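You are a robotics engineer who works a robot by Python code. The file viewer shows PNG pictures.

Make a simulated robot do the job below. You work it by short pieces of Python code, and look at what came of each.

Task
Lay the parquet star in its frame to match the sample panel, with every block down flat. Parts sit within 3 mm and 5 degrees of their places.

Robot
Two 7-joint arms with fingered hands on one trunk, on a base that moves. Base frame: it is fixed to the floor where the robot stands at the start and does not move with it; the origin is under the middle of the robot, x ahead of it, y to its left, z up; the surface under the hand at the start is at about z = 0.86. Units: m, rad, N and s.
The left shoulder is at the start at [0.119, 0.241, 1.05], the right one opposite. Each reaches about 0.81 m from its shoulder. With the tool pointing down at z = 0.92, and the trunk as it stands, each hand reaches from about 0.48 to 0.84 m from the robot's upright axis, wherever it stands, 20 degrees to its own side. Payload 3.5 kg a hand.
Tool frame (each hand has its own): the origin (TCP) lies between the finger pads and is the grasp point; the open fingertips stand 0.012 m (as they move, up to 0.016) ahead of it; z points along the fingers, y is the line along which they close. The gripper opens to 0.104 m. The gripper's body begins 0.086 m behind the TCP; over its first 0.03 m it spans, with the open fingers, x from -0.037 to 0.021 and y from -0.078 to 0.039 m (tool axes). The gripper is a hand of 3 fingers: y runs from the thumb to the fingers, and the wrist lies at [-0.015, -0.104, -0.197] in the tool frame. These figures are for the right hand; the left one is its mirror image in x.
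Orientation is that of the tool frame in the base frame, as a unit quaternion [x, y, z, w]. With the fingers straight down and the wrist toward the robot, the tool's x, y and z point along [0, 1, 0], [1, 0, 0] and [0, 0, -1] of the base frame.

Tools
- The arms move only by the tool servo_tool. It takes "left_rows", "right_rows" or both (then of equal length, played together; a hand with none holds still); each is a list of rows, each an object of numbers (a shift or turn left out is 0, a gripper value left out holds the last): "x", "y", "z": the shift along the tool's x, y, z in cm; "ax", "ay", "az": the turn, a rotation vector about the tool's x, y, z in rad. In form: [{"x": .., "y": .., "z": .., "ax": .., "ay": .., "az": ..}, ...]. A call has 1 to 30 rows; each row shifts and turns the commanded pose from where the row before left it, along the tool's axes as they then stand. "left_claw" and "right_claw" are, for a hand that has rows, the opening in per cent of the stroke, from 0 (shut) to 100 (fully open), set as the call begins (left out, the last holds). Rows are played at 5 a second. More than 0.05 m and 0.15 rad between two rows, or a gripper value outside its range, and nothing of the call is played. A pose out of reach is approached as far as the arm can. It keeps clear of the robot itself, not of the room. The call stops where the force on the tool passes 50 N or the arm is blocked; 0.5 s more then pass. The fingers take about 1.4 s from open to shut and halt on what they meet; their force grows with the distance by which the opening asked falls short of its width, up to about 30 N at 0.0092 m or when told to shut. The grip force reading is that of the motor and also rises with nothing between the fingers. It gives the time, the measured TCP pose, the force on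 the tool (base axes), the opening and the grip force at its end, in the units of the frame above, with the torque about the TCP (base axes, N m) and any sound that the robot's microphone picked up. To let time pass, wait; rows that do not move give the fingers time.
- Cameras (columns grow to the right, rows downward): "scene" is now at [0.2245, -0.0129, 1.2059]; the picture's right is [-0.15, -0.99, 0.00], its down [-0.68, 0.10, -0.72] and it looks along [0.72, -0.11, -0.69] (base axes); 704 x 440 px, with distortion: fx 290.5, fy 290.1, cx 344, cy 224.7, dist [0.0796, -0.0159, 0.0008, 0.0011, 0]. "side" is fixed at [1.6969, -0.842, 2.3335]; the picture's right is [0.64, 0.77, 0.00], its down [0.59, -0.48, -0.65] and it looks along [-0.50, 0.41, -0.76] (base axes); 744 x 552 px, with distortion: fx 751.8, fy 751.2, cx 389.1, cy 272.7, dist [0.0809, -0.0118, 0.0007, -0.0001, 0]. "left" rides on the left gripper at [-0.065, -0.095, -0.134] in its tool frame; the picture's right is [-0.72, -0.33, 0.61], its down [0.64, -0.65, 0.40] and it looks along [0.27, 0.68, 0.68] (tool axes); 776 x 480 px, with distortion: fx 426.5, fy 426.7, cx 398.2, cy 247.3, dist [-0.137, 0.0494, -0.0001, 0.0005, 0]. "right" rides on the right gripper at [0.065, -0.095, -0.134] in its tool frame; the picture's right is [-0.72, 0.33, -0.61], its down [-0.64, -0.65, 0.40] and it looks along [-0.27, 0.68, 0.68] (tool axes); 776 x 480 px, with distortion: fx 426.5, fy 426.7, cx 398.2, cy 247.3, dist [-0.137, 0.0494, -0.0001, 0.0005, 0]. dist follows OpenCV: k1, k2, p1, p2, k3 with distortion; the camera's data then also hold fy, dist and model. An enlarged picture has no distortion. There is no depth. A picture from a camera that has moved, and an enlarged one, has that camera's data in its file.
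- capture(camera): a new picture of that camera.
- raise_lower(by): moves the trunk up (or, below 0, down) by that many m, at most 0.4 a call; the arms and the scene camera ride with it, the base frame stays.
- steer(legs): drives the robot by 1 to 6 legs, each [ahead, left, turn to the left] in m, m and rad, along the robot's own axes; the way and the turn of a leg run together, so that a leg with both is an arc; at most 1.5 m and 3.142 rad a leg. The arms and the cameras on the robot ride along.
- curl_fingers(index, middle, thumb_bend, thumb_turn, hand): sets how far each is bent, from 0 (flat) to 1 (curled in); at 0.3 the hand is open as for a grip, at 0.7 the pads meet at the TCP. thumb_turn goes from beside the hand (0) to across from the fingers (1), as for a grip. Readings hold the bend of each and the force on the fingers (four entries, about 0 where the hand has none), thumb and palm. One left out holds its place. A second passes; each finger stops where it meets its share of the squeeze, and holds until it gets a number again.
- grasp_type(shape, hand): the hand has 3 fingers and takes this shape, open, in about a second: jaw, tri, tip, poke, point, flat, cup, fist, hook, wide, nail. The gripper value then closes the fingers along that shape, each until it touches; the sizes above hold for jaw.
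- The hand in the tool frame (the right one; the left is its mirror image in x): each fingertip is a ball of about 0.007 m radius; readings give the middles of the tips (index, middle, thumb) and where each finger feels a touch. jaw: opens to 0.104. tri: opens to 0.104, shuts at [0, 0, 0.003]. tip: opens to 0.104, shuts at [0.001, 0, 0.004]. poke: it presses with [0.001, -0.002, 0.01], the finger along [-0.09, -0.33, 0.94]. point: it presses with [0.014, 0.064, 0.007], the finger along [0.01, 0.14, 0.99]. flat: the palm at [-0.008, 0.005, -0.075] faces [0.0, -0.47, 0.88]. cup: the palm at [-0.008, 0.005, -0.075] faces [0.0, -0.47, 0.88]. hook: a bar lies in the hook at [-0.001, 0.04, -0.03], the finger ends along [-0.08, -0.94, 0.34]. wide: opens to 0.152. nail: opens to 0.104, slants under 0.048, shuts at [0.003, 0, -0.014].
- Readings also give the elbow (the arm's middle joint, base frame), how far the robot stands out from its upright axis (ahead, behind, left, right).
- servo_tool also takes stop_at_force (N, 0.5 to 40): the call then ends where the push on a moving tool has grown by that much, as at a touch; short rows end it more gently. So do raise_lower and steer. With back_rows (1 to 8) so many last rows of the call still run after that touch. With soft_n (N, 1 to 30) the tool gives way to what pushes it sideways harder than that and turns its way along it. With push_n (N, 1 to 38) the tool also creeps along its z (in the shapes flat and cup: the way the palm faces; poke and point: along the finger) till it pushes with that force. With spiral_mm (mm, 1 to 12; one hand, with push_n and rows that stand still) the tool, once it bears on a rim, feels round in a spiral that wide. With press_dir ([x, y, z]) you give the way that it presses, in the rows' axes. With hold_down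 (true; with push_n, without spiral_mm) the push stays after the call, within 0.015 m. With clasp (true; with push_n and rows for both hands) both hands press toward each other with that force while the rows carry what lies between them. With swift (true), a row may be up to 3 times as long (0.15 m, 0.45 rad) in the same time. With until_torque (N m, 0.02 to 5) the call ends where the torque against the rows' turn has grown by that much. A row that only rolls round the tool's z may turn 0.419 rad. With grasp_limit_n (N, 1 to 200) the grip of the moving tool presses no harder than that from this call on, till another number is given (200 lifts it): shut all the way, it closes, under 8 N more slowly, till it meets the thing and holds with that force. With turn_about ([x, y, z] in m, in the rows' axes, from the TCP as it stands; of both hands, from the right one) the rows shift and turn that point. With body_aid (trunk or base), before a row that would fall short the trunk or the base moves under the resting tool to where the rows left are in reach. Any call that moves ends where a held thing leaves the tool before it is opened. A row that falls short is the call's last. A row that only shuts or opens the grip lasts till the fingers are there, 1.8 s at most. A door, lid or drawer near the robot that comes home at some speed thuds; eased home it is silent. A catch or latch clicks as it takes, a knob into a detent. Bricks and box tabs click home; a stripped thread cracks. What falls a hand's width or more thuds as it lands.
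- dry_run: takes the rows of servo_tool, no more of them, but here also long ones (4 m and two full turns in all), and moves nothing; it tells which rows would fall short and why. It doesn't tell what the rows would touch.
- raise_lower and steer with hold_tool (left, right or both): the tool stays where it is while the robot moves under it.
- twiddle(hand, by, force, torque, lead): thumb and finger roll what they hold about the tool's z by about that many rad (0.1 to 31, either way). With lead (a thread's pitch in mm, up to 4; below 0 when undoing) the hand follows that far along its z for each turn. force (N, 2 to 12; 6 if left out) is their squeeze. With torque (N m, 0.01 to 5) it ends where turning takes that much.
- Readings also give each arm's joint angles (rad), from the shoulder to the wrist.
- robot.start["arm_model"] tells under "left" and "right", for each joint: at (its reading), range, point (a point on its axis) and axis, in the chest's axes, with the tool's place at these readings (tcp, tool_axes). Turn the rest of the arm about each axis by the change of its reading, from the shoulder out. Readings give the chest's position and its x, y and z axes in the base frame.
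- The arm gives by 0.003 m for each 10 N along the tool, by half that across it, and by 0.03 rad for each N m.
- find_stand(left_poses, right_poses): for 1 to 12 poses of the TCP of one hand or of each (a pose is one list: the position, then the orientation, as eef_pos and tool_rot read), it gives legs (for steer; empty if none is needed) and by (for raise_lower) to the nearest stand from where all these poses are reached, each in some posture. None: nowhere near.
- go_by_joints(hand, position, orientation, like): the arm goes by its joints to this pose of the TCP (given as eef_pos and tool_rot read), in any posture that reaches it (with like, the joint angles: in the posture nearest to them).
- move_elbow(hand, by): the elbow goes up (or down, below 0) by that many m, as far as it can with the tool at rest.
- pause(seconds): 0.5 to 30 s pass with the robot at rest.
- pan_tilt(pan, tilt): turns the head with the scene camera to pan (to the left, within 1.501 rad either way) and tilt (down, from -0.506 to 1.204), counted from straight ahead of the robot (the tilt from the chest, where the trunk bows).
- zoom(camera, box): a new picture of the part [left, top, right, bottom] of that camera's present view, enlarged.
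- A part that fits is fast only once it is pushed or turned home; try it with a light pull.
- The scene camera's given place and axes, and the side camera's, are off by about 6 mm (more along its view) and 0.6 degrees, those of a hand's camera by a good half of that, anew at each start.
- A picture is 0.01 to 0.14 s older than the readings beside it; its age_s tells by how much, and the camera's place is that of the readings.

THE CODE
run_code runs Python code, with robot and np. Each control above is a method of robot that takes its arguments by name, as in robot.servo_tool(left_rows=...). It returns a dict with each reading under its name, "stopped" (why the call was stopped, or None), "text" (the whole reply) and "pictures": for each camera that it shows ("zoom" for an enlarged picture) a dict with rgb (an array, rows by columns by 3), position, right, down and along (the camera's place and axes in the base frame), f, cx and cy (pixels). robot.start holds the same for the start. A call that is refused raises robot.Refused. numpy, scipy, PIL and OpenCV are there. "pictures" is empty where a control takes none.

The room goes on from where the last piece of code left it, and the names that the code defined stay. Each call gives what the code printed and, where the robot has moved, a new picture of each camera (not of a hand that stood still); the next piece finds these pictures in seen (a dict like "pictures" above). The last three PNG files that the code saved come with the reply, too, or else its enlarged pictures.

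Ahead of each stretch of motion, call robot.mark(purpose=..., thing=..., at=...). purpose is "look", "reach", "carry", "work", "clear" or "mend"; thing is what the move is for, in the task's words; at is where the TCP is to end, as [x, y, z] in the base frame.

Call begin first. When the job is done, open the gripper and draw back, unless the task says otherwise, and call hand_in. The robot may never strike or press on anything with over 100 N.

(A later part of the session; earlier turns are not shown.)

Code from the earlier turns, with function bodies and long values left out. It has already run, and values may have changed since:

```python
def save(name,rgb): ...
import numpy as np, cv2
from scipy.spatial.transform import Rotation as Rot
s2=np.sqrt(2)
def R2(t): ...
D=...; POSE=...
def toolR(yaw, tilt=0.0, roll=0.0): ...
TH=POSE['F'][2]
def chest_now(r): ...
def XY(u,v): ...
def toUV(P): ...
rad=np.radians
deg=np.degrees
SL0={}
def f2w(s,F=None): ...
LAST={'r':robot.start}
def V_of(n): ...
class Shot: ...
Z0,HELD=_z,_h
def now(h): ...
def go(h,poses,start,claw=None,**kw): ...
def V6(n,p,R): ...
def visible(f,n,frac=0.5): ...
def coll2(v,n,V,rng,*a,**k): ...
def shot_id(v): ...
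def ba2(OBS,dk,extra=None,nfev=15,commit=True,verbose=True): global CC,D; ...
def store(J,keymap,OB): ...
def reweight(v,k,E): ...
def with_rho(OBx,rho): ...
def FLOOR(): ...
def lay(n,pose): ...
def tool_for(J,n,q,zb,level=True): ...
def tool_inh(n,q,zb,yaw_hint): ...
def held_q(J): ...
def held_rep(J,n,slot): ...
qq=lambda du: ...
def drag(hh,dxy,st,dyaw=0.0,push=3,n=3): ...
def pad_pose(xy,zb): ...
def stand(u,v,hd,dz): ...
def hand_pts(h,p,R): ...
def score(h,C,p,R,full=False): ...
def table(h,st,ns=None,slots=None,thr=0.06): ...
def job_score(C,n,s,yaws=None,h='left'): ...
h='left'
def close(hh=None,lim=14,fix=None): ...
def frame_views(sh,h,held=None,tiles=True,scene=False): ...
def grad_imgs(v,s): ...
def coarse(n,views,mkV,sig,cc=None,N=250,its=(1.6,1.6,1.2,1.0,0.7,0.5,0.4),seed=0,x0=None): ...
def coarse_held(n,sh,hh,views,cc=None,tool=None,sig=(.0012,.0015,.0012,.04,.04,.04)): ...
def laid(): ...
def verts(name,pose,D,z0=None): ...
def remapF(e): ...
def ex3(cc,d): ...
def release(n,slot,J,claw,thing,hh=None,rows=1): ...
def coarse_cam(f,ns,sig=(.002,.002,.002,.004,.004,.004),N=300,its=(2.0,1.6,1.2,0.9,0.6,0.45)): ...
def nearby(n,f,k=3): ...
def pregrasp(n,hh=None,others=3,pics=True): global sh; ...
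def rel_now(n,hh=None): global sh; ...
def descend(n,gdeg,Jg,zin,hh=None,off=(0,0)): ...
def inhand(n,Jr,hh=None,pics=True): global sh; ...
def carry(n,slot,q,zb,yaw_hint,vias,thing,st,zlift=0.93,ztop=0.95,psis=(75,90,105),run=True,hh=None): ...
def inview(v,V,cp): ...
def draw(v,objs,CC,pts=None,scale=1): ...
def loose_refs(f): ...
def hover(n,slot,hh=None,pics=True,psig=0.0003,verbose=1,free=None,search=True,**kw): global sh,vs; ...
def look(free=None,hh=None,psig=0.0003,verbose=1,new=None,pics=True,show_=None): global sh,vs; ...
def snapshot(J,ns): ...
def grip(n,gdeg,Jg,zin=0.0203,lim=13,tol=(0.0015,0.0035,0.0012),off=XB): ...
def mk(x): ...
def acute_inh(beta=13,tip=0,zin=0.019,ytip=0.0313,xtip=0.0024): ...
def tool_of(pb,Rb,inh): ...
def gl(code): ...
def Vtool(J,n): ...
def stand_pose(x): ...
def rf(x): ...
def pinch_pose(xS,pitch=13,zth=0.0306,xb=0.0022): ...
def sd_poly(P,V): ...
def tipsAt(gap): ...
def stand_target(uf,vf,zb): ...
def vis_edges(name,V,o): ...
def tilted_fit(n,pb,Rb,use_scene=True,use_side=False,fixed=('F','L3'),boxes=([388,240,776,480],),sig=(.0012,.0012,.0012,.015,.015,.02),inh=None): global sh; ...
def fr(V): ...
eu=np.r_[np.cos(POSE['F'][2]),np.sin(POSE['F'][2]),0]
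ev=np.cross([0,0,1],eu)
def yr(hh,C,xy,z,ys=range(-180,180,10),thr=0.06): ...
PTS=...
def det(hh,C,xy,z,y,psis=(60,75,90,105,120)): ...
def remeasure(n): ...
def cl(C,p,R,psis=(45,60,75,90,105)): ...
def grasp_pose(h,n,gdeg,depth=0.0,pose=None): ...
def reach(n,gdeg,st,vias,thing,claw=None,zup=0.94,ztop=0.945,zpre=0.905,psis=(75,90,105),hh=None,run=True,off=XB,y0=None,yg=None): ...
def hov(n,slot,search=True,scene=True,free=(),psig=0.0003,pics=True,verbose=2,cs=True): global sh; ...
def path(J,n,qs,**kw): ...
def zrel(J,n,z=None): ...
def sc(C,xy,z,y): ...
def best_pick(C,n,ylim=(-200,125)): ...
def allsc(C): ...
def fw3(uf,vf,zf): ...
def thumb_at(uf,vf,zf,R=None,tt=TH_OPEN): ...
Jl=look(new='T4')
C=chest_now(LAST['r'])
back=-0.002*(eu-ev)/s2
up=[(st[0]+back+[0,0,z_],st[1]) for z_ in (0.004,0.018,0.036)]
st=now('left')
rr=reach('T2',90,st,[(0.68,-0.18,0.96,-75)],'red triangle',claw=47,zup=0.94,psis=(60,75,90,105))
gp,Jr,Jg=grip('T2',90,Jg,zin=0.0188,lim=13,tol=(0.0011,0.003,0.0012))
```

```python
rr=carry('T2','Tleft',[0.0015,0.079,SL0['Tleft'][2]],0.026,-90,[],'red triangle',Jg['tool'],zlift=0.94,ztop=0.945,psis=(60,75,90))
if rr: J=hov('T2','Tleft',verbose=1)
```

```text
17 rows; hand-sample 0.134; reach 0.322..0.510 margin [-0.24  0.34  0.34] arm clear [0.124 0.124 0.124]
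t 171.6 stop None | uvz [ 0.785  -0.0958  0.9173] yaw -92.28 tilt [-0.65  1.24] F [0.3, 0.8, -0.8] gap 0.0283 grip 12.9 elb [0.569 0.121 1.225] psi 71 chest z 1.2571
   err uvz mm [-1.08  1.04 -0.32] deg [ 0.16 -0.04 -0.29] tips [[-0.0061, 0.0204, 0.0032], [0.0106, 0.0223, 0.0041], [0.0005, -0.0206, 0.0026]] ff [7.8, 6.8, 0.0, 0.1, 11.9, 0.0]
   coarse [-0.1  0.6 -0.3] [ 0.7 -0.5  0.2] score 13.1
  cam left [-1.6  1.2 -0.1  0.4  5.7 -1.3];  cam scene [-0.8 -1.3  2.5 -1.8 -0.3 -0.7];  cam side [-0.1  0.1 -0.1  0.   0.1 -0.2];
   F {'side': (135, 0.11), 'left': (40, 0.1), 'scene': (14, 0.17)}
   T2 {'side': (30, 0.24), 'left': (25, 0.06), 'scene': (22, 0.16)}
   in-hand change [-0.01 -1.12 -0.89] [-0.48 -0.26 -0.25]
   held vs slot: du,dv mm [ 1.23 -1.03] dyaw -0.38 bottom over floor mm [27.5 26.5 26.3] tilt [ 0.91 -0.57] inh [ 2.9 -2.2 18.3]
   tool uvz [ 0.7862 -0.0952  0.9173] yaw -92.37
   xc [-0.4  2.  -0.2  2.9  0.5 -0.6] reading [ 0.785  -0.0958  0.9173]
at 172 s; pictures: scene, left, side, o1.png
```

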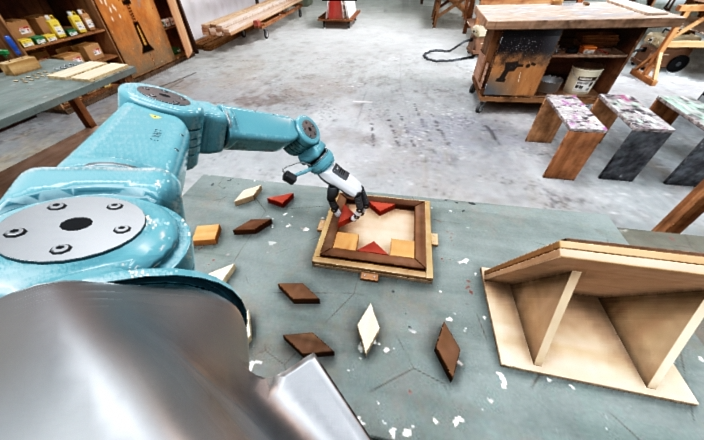

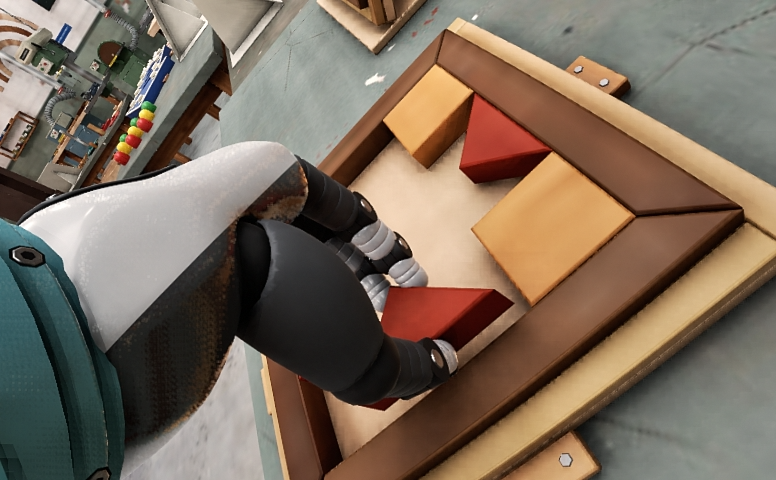

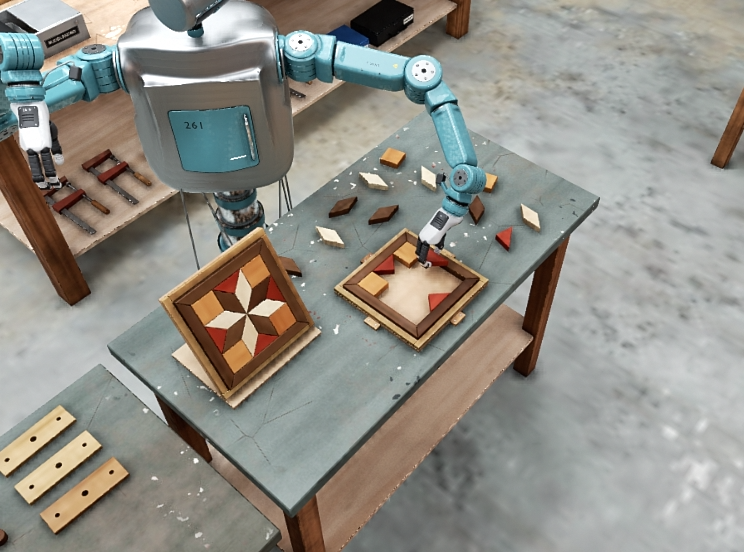

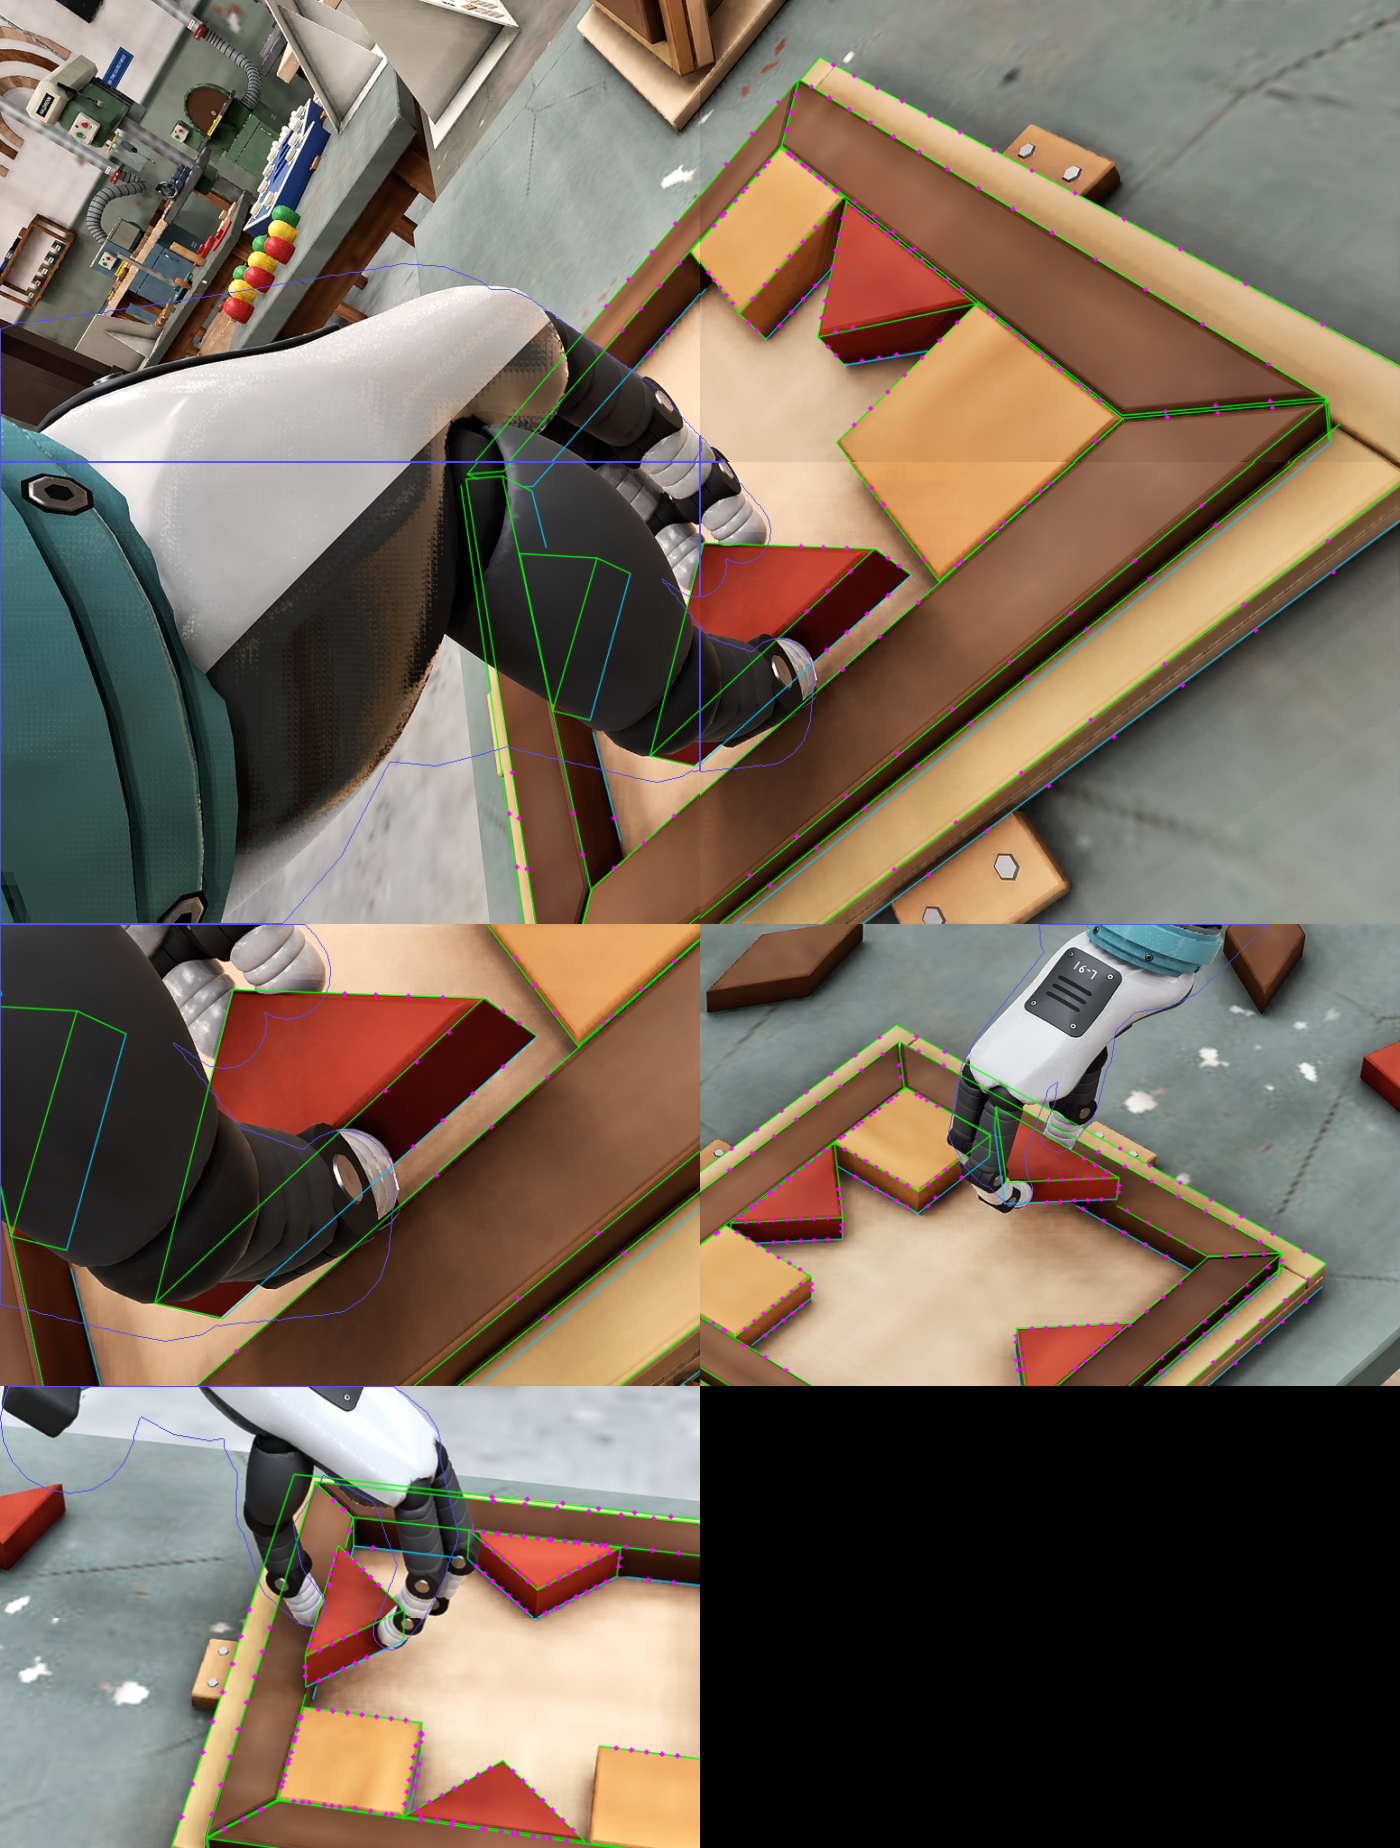

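```python
yT=SL0['Tleft'][2]; zb=zrel(J,'T2'); print(zb)
rr=path(J,'T2',[(0.0006,0.0804,yT,0.0225),(0.0002,0.0804,yT,0.0175),(0.0,0.0815,yT,zb+0.0004),(0.0,0.0833,yT,zb)],stop_at_force=4)
J=hov('T2','Tleft',search=False,verbose=0,pics=False)
```

```text
0.015201410742199273
t 172.9 stop None | uvz [ 0.7842 -0.0949  0.9057] yaw -91.58 tilt [-1.33  1.79] F [0.5, 1.5, -0.1] gap 0.0279 grip 13.1 elb [0.569 0.12  1.222] psi 68 chest z 1.2571
   err uvz mm [-0.44 -1.7   0.05] deg [-0.34  0.06  0.41] tips [[-0.0061, 0.0191, 0.0038], [0.0117, 0.0214, 0.0041], [0.0005, -0.0206, 0.0026]] ff [6.8, 6.0, 0.0, 0.0, 11.8, 0.1]
   held vs slot: du,dv mm [0.47 0.32] dyaw 0.92 bottom over floor mm [14.7 15.2 15.4] tilt [-0.54  0.2 ] inh [ 3.1 -2.6 18.3]
   tool uvz [ 0.785  -0.0941  0.9057] yaw -91.55
   xc [-0.1  1.4 -0.1  0.4  0.1 -1.1] reading [ 0.7842 -0.0949  0.9057]
at 173 s; pictures: scene, left, side, 1076_zoom.png, 1077_zoom.png, 1078_zoom.png
```

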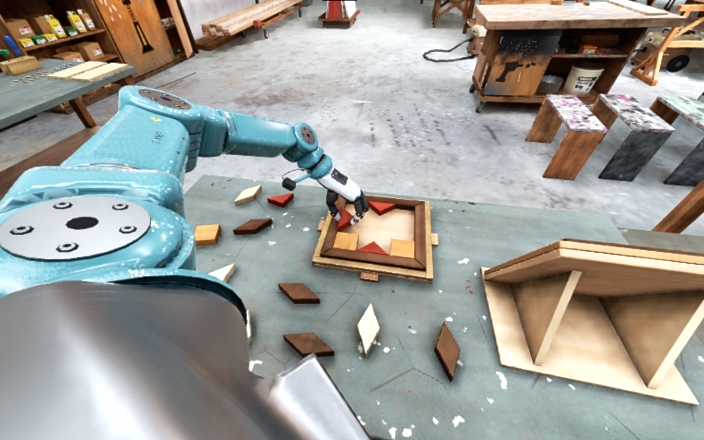

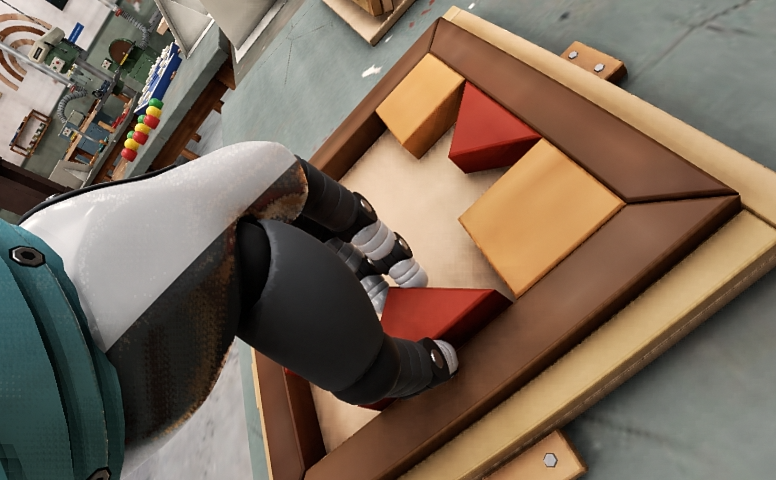

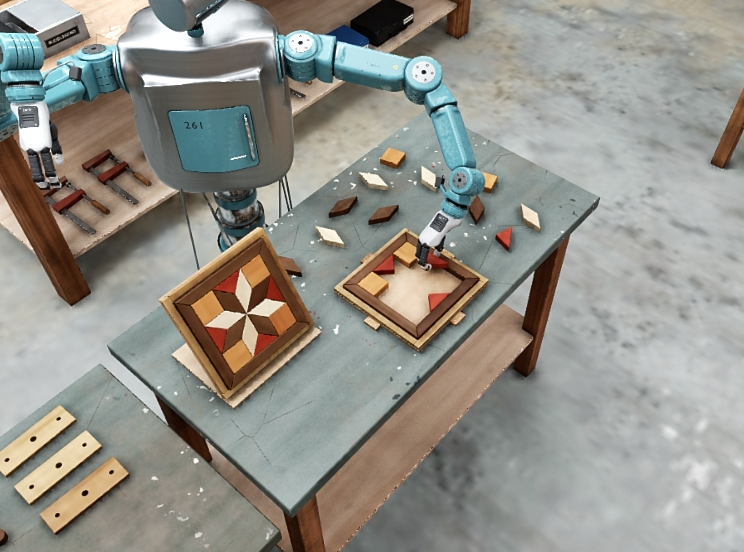

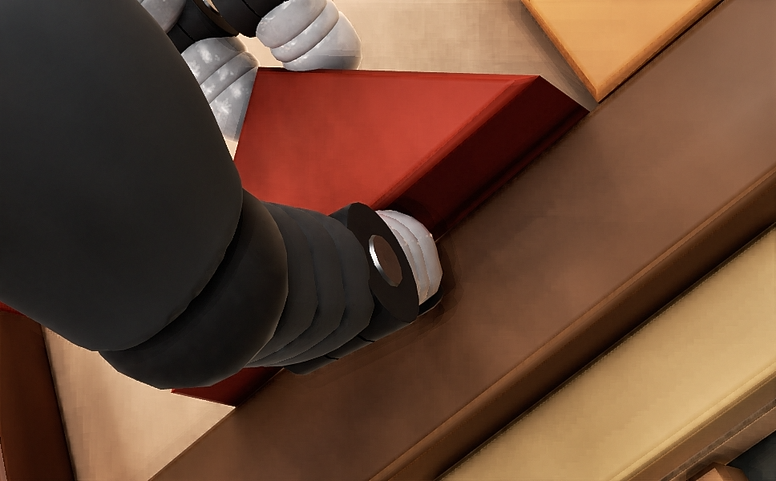

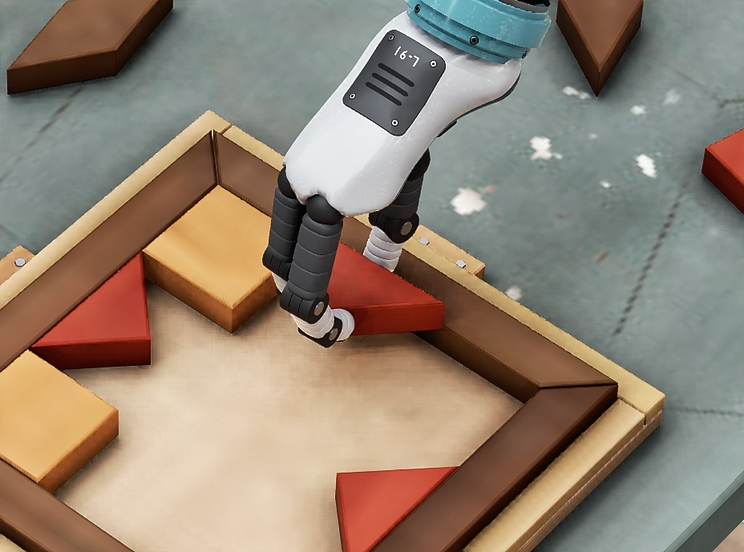

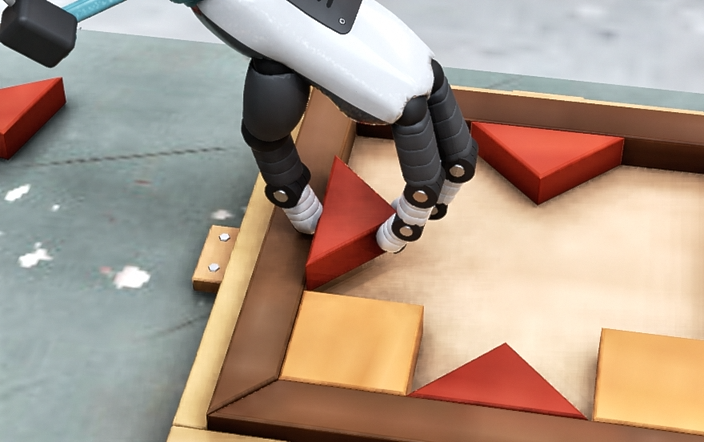

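```python
rr=release('T2','Tleft',J,42,'red triangle'); Jl=look(new='T2')
```

```text
released t 174.0 None gap 0.0424 F [1.0, -0.5, 0.1] ff [0.0, 0.1, 0.1, 0.0, 0.1, 0.0]
  cam left [-1.1  0.7 -0.2 -2.   4.1 -0.9];  cam side [-0.   0.  -0.1 -0.1  0.   0. ];
   F {'side': (104, 0.09), 'left': (48, 0.1)}
L4 Lnear du,dv [-0.17 -0.45] dyaw 0.03
T3 Tnear du,dv [-0.1   1.25] dyaw 0.42
L2 Lleft du,dv [-0.19  0.03] dyaw 0.14
L3 Lright du,dv [-0.99 -0.11] dyaw -0.03
T4 Tfar du,dv [ 0.24 -3.28] dyaw 0.08
Q4 Q225 du,dv [-0.31 -0.22] dyaw 0.19
Q3 Q135 du,dv [-0.54  0.13] dyaw 0.09
L1 Lfar du,dv [-0.15  1.54] dyaw 0.19
T2 Tleft du,dv [0.25 0.88] dyaw 0.56
at 174 s; pictures: scene, left, side, o1.png
```

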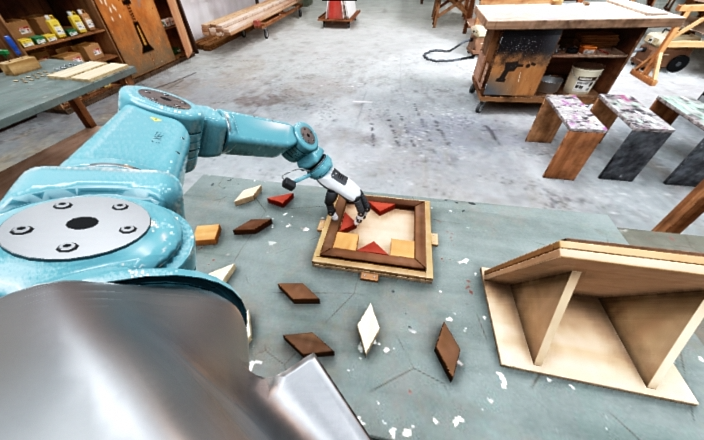

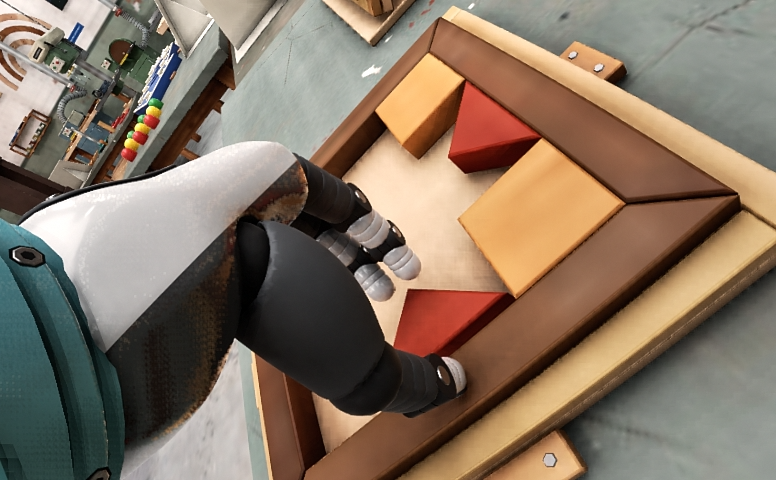

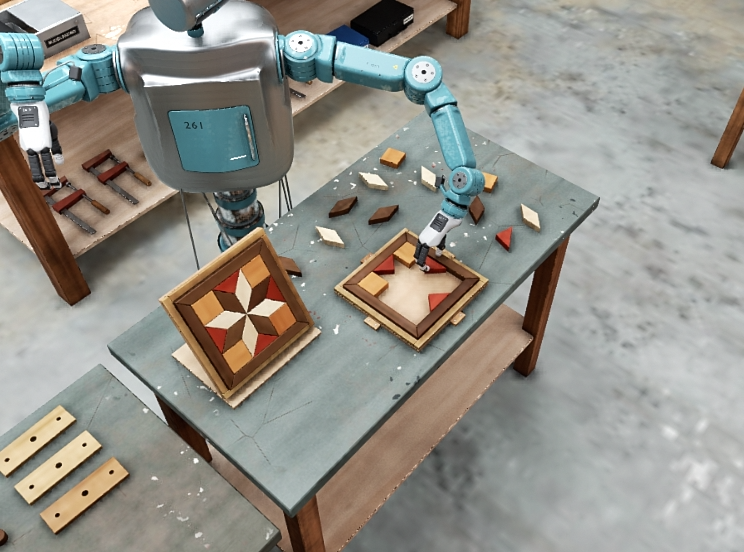

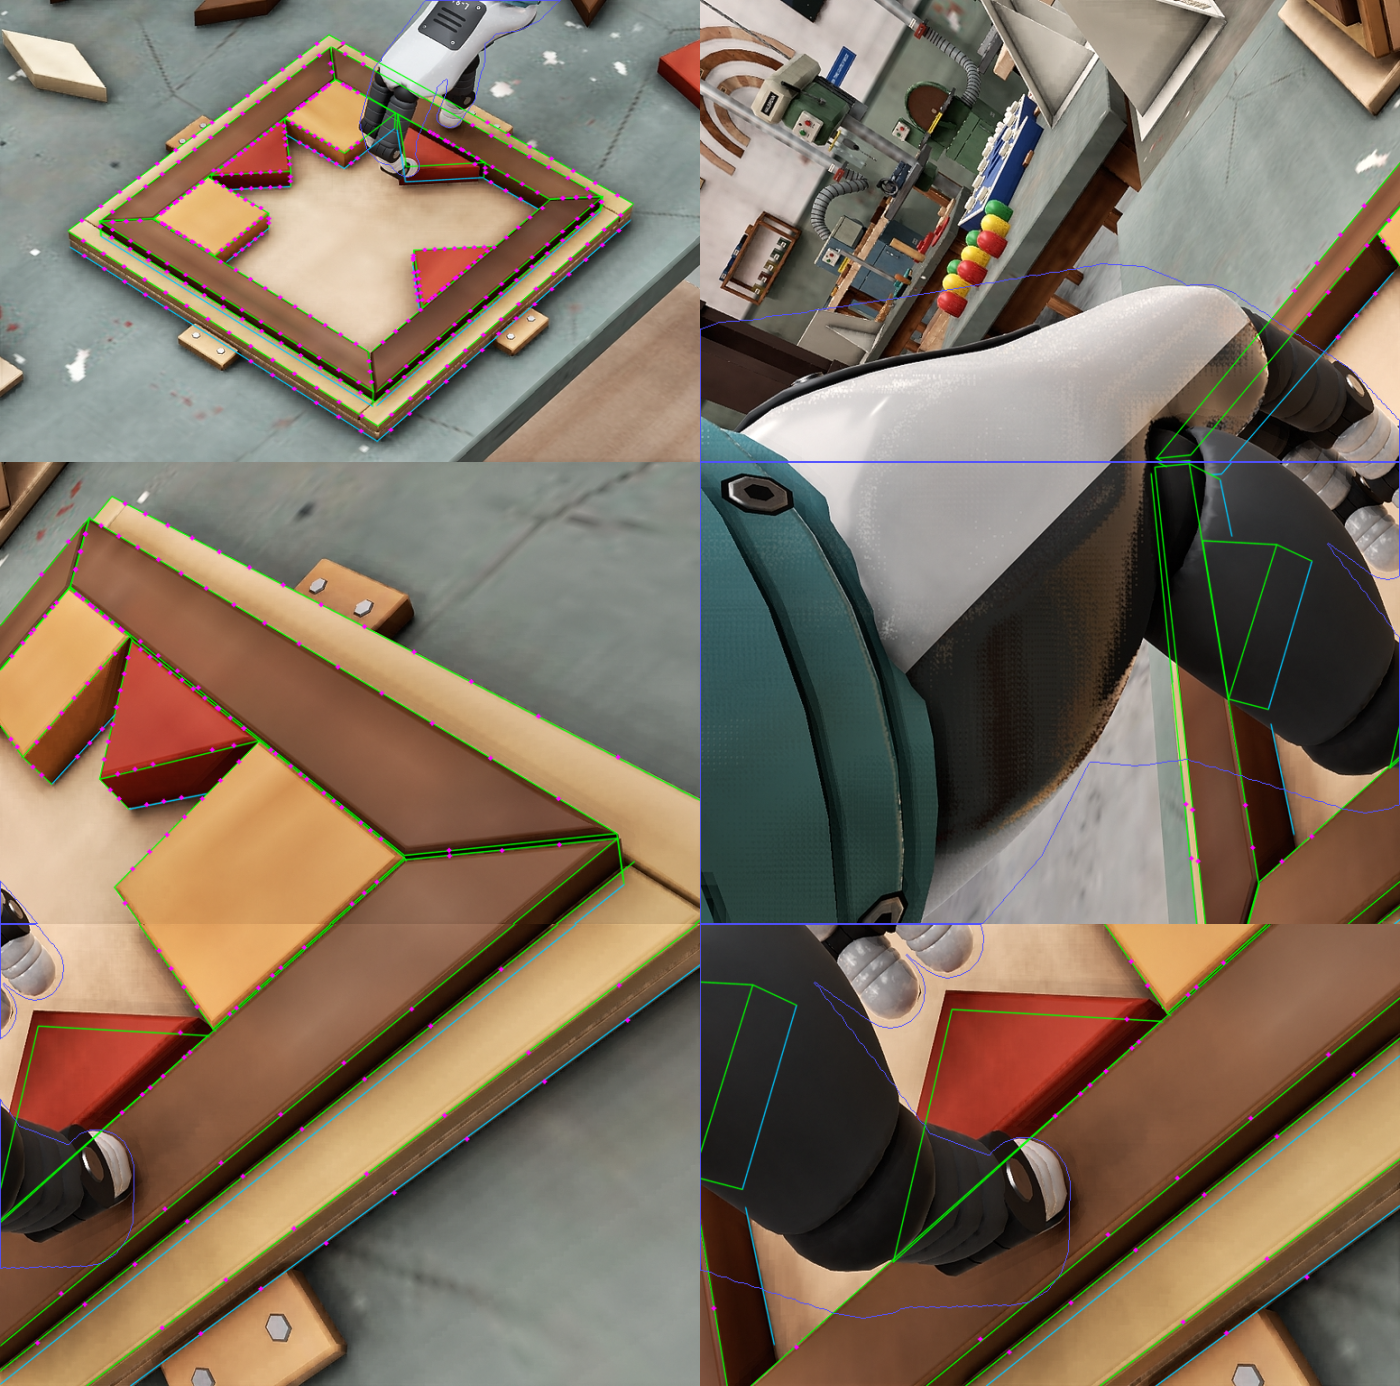

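```python
sh=Shot(LAST['r'],['left']); vA=sh.on('side',V_of('T2'),margin=1.6); vB=sh.on('scene',V_of('T2'),margin=1.8); vC=sh.on('left',V_of('T2'),margin=1.3)
save('a.png',vA['rgb']); save('b.png',vB['rgb']); save('c.png',vC['rgb'])
```

```text
at 174 s; pictures: a.png, b.png, c.png
```

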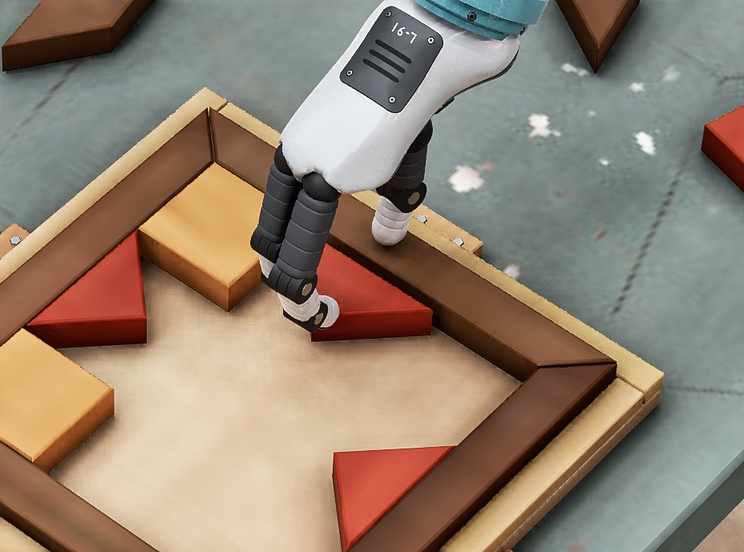

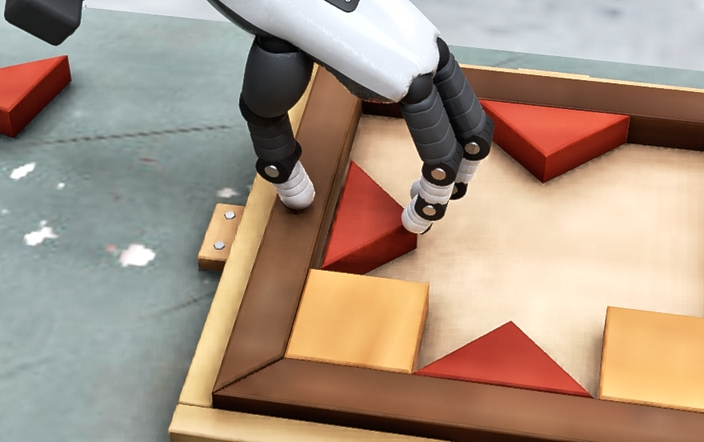

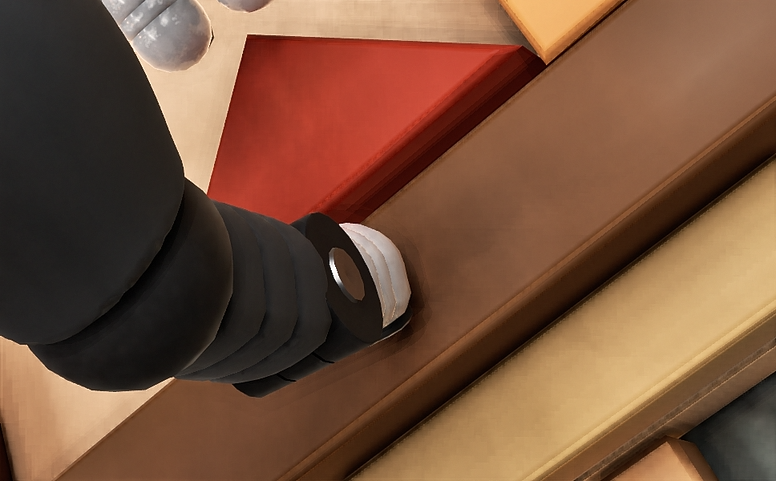

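```python
def wide_fit(n,sig=(0.003,0.003,0.04),views=None):
    s_=Shot(LAST['r'],[h]); vs=views or [s_.on('side',V_of(n),margin=2.0)]+([s_.on('scene',V_of(n),margin=2.0)] if visible(s_.full['scene'],n,0.3) else [])+[s_.full[h]]
    p0=POSE[n].copy(); z0=D['zt']+Z0.get(n,0)
    def mkV(x): return V6(n,np.r_[p0[:2]+x[:2],z0],Rot.from_euler('z',p0[2]+x[2]).as_matrix())
    best=max((coarse(n,vs,mkV,sig,seed=k_,its=(2.5,2.0,1.6,1.2,1.0,0.7,0.5)) for k_ in range(2)),key=lambda t:t[1])
    POSE[n]=p0+best[0]; print('   wide fit',(best[0][:2]@R2(TH)*1000).round(1),'%.1f'%deg(best[0][2]),'score %.1f'%best[1])
wide_fit('T2'); Jl=look(new='T2')
```

```text
wide fit [-0.8 -6.4] 0.4 score 60.2
  cam left [-1.   0.6 -0.3 -2.4  3.6 -0.4];  cam side [-0.   0.  -0.1 -0.1  0.   0.1];
   F {'side': (104, 0.08), 'left': (44, 0.1)}
L4 Lnear du,dv [-0.17 -0.44] dyaw 0.04
T3 Tnear du,dv [-0.11  1.17] dyaw 0.49
L2 Lleft du,dv [ 0.05 -0.08] dyaw 0.19
L3 Lright du,dv [-1.21 -0.16] dyaw -0.02
T4 Tfar du,dv [ 0.28 -3.4 ] dyaw 0.07
Q4 Q225 du,dv [-0.3  -0.27] dyaw 0.18
Q3 Q135 du,dv [-0.55  0.09] dyaw 0.11
L1 Lfar du,dv [-0.08  1.74] dyaw 0.14
T2 Tleft du,dv [-0.26 -4.9 ] dyaw 0.34
at 174 s; pictures: o1.png
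```

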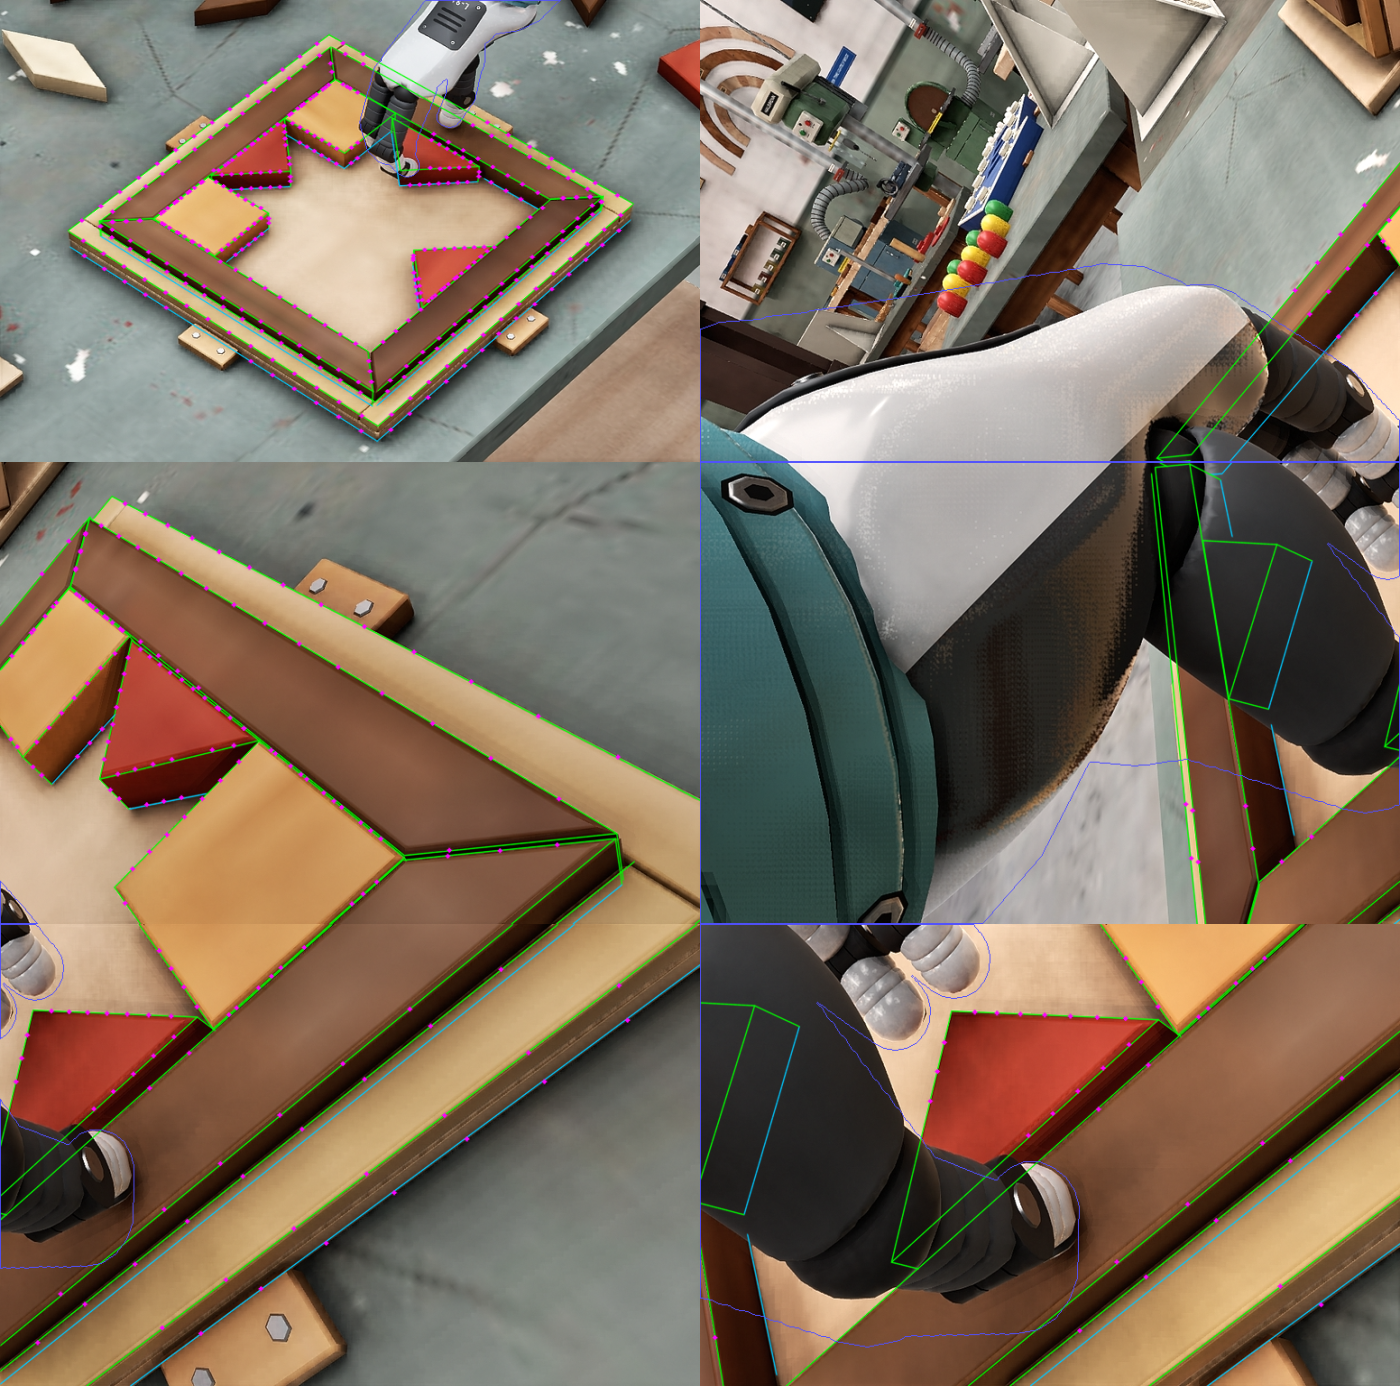

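```python
tips=np.array(LAST['r']['left_fingertips']); print(tips); FM=tips[:2].mean(0)
st=Jl['tool']; print('fingers now',fr((st[0]+st[1]@FM)[None]),'thumb',fr((st[0]+st[1]@tips[2])[None]))
def fingers_at(uf,vf,zf,yaw,pitch): R=toolR(POSE['F'][2]+rad(yaw),rad(pitch)); return fw3(uf,vf,zf)-R@FM,R
ap=fr(V_of('T2'))[1]; print('apex',ap)
a0=ap[0]/1000
poses=[fingers_at(a0,0.0455,0.026,-90.5,4),fingers_at(a0,0.046,0.019,-90,11.5),fingers_at(a0,0.0472,0.0142,-90,17)]
for p_,R_ in poses: print(fr((p_+R_@tips[2])[None]))
robot.mark(purpose='work',thing='red triangle',at=[float(x) for x in fingers_at(0,0.0563,0.014,-90,17)[0]])
poses+=[fingers_at(0.0,v_,0.0138,-90,17) for v_ in (0.051,0.0542,0.0562)]
rr=go('left',poses,st,stop_at_force=2.5)
POSE['T2']=f2w(SL0['Tleft']+np.array([0,0.0,0])); wide_fit('T2',sig=(0.0015,0.0015,0.02)); Jl=look(new='T2'); print('fingers now',fr((Jl['tool'][0]+Jl['tool'][1]@FM)[None]))
```

```text
[[-0.0072  0.029   0.0042]
 [ 0.0115  0.0294  0.0042]
 [-0.0006 -0.0291  0.003 ]]
fingers now [[-1.873  51.2961 30.0465]] thumb [[ -3.0075 109.6622  30.0424]]
apex [-0.1136 51.6882 18.1996]
[[ -2.3567 103.5961  31.2639]]
[[ -2.8636 102.8904  31.7991]]
[[ -2.8636 102.6017  32.3928]]
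t 175.7 stop None | uvz [ 0.7855 -0.0911  0.8992] yaw -90.00 tilt [16.93  0.55] F [0.6, 0.1, 0.6] gap 0.0431 grip 0.0 elb [0.588 0.09  1.232] psi 68 chest z 1.2521
   err uvz mm [-0.64  0.65  0.5 ] deg [ 0.02 -0.54 -0.22] tips [[-0.0072, 0.029, 0.0042], [0.0115, 0.0294, 0.0042], [-0.0001, -0.0297, 0.0033]] ff [0.1, 0.0, 0.1, 0.0, 0.0, 0.1]
   wide fit [ 0.9 -0.7] 0.5 score 48.7
  cam left [-1.4  0.4  0.1 -0.2  2.8 -1.2];  cam side [-0.   0.1 -0.1 -0.1  0.   0.2];
   F {'side': (105, 0.07), 'left': (26, 0.14)}
L4 Lnear du,dv [-0.16 -0.84] dyaw 0.06
T3 Tnear du,dv [-0.17  1.03] dyaw 0.50
L2 Lleft du,dv [ 0.18 -0.23] dyaw 0.23
L3 Lright du,dv [-1.3  -0.22] dyaw 0.00
T4 Tfar du,dv [ 0.27 -3.45] dyaw 0.06
Q4 Q225 du,dv [-0.33 -0.26] dyaw 0.16
Q3 Q135 du,dv [-0.6   0.11] dyaw 0.11
L1 Lfar du,dv [-0.04  1.91] dyaw 0.09
T2 Tleft du,dv [ 1.13 -0.1 ] dyaw 0.30
fingers now [[ 0.3198 56.7449 14.625 ]]
at 176 s; pictures: scene, left, side, o1.png
```

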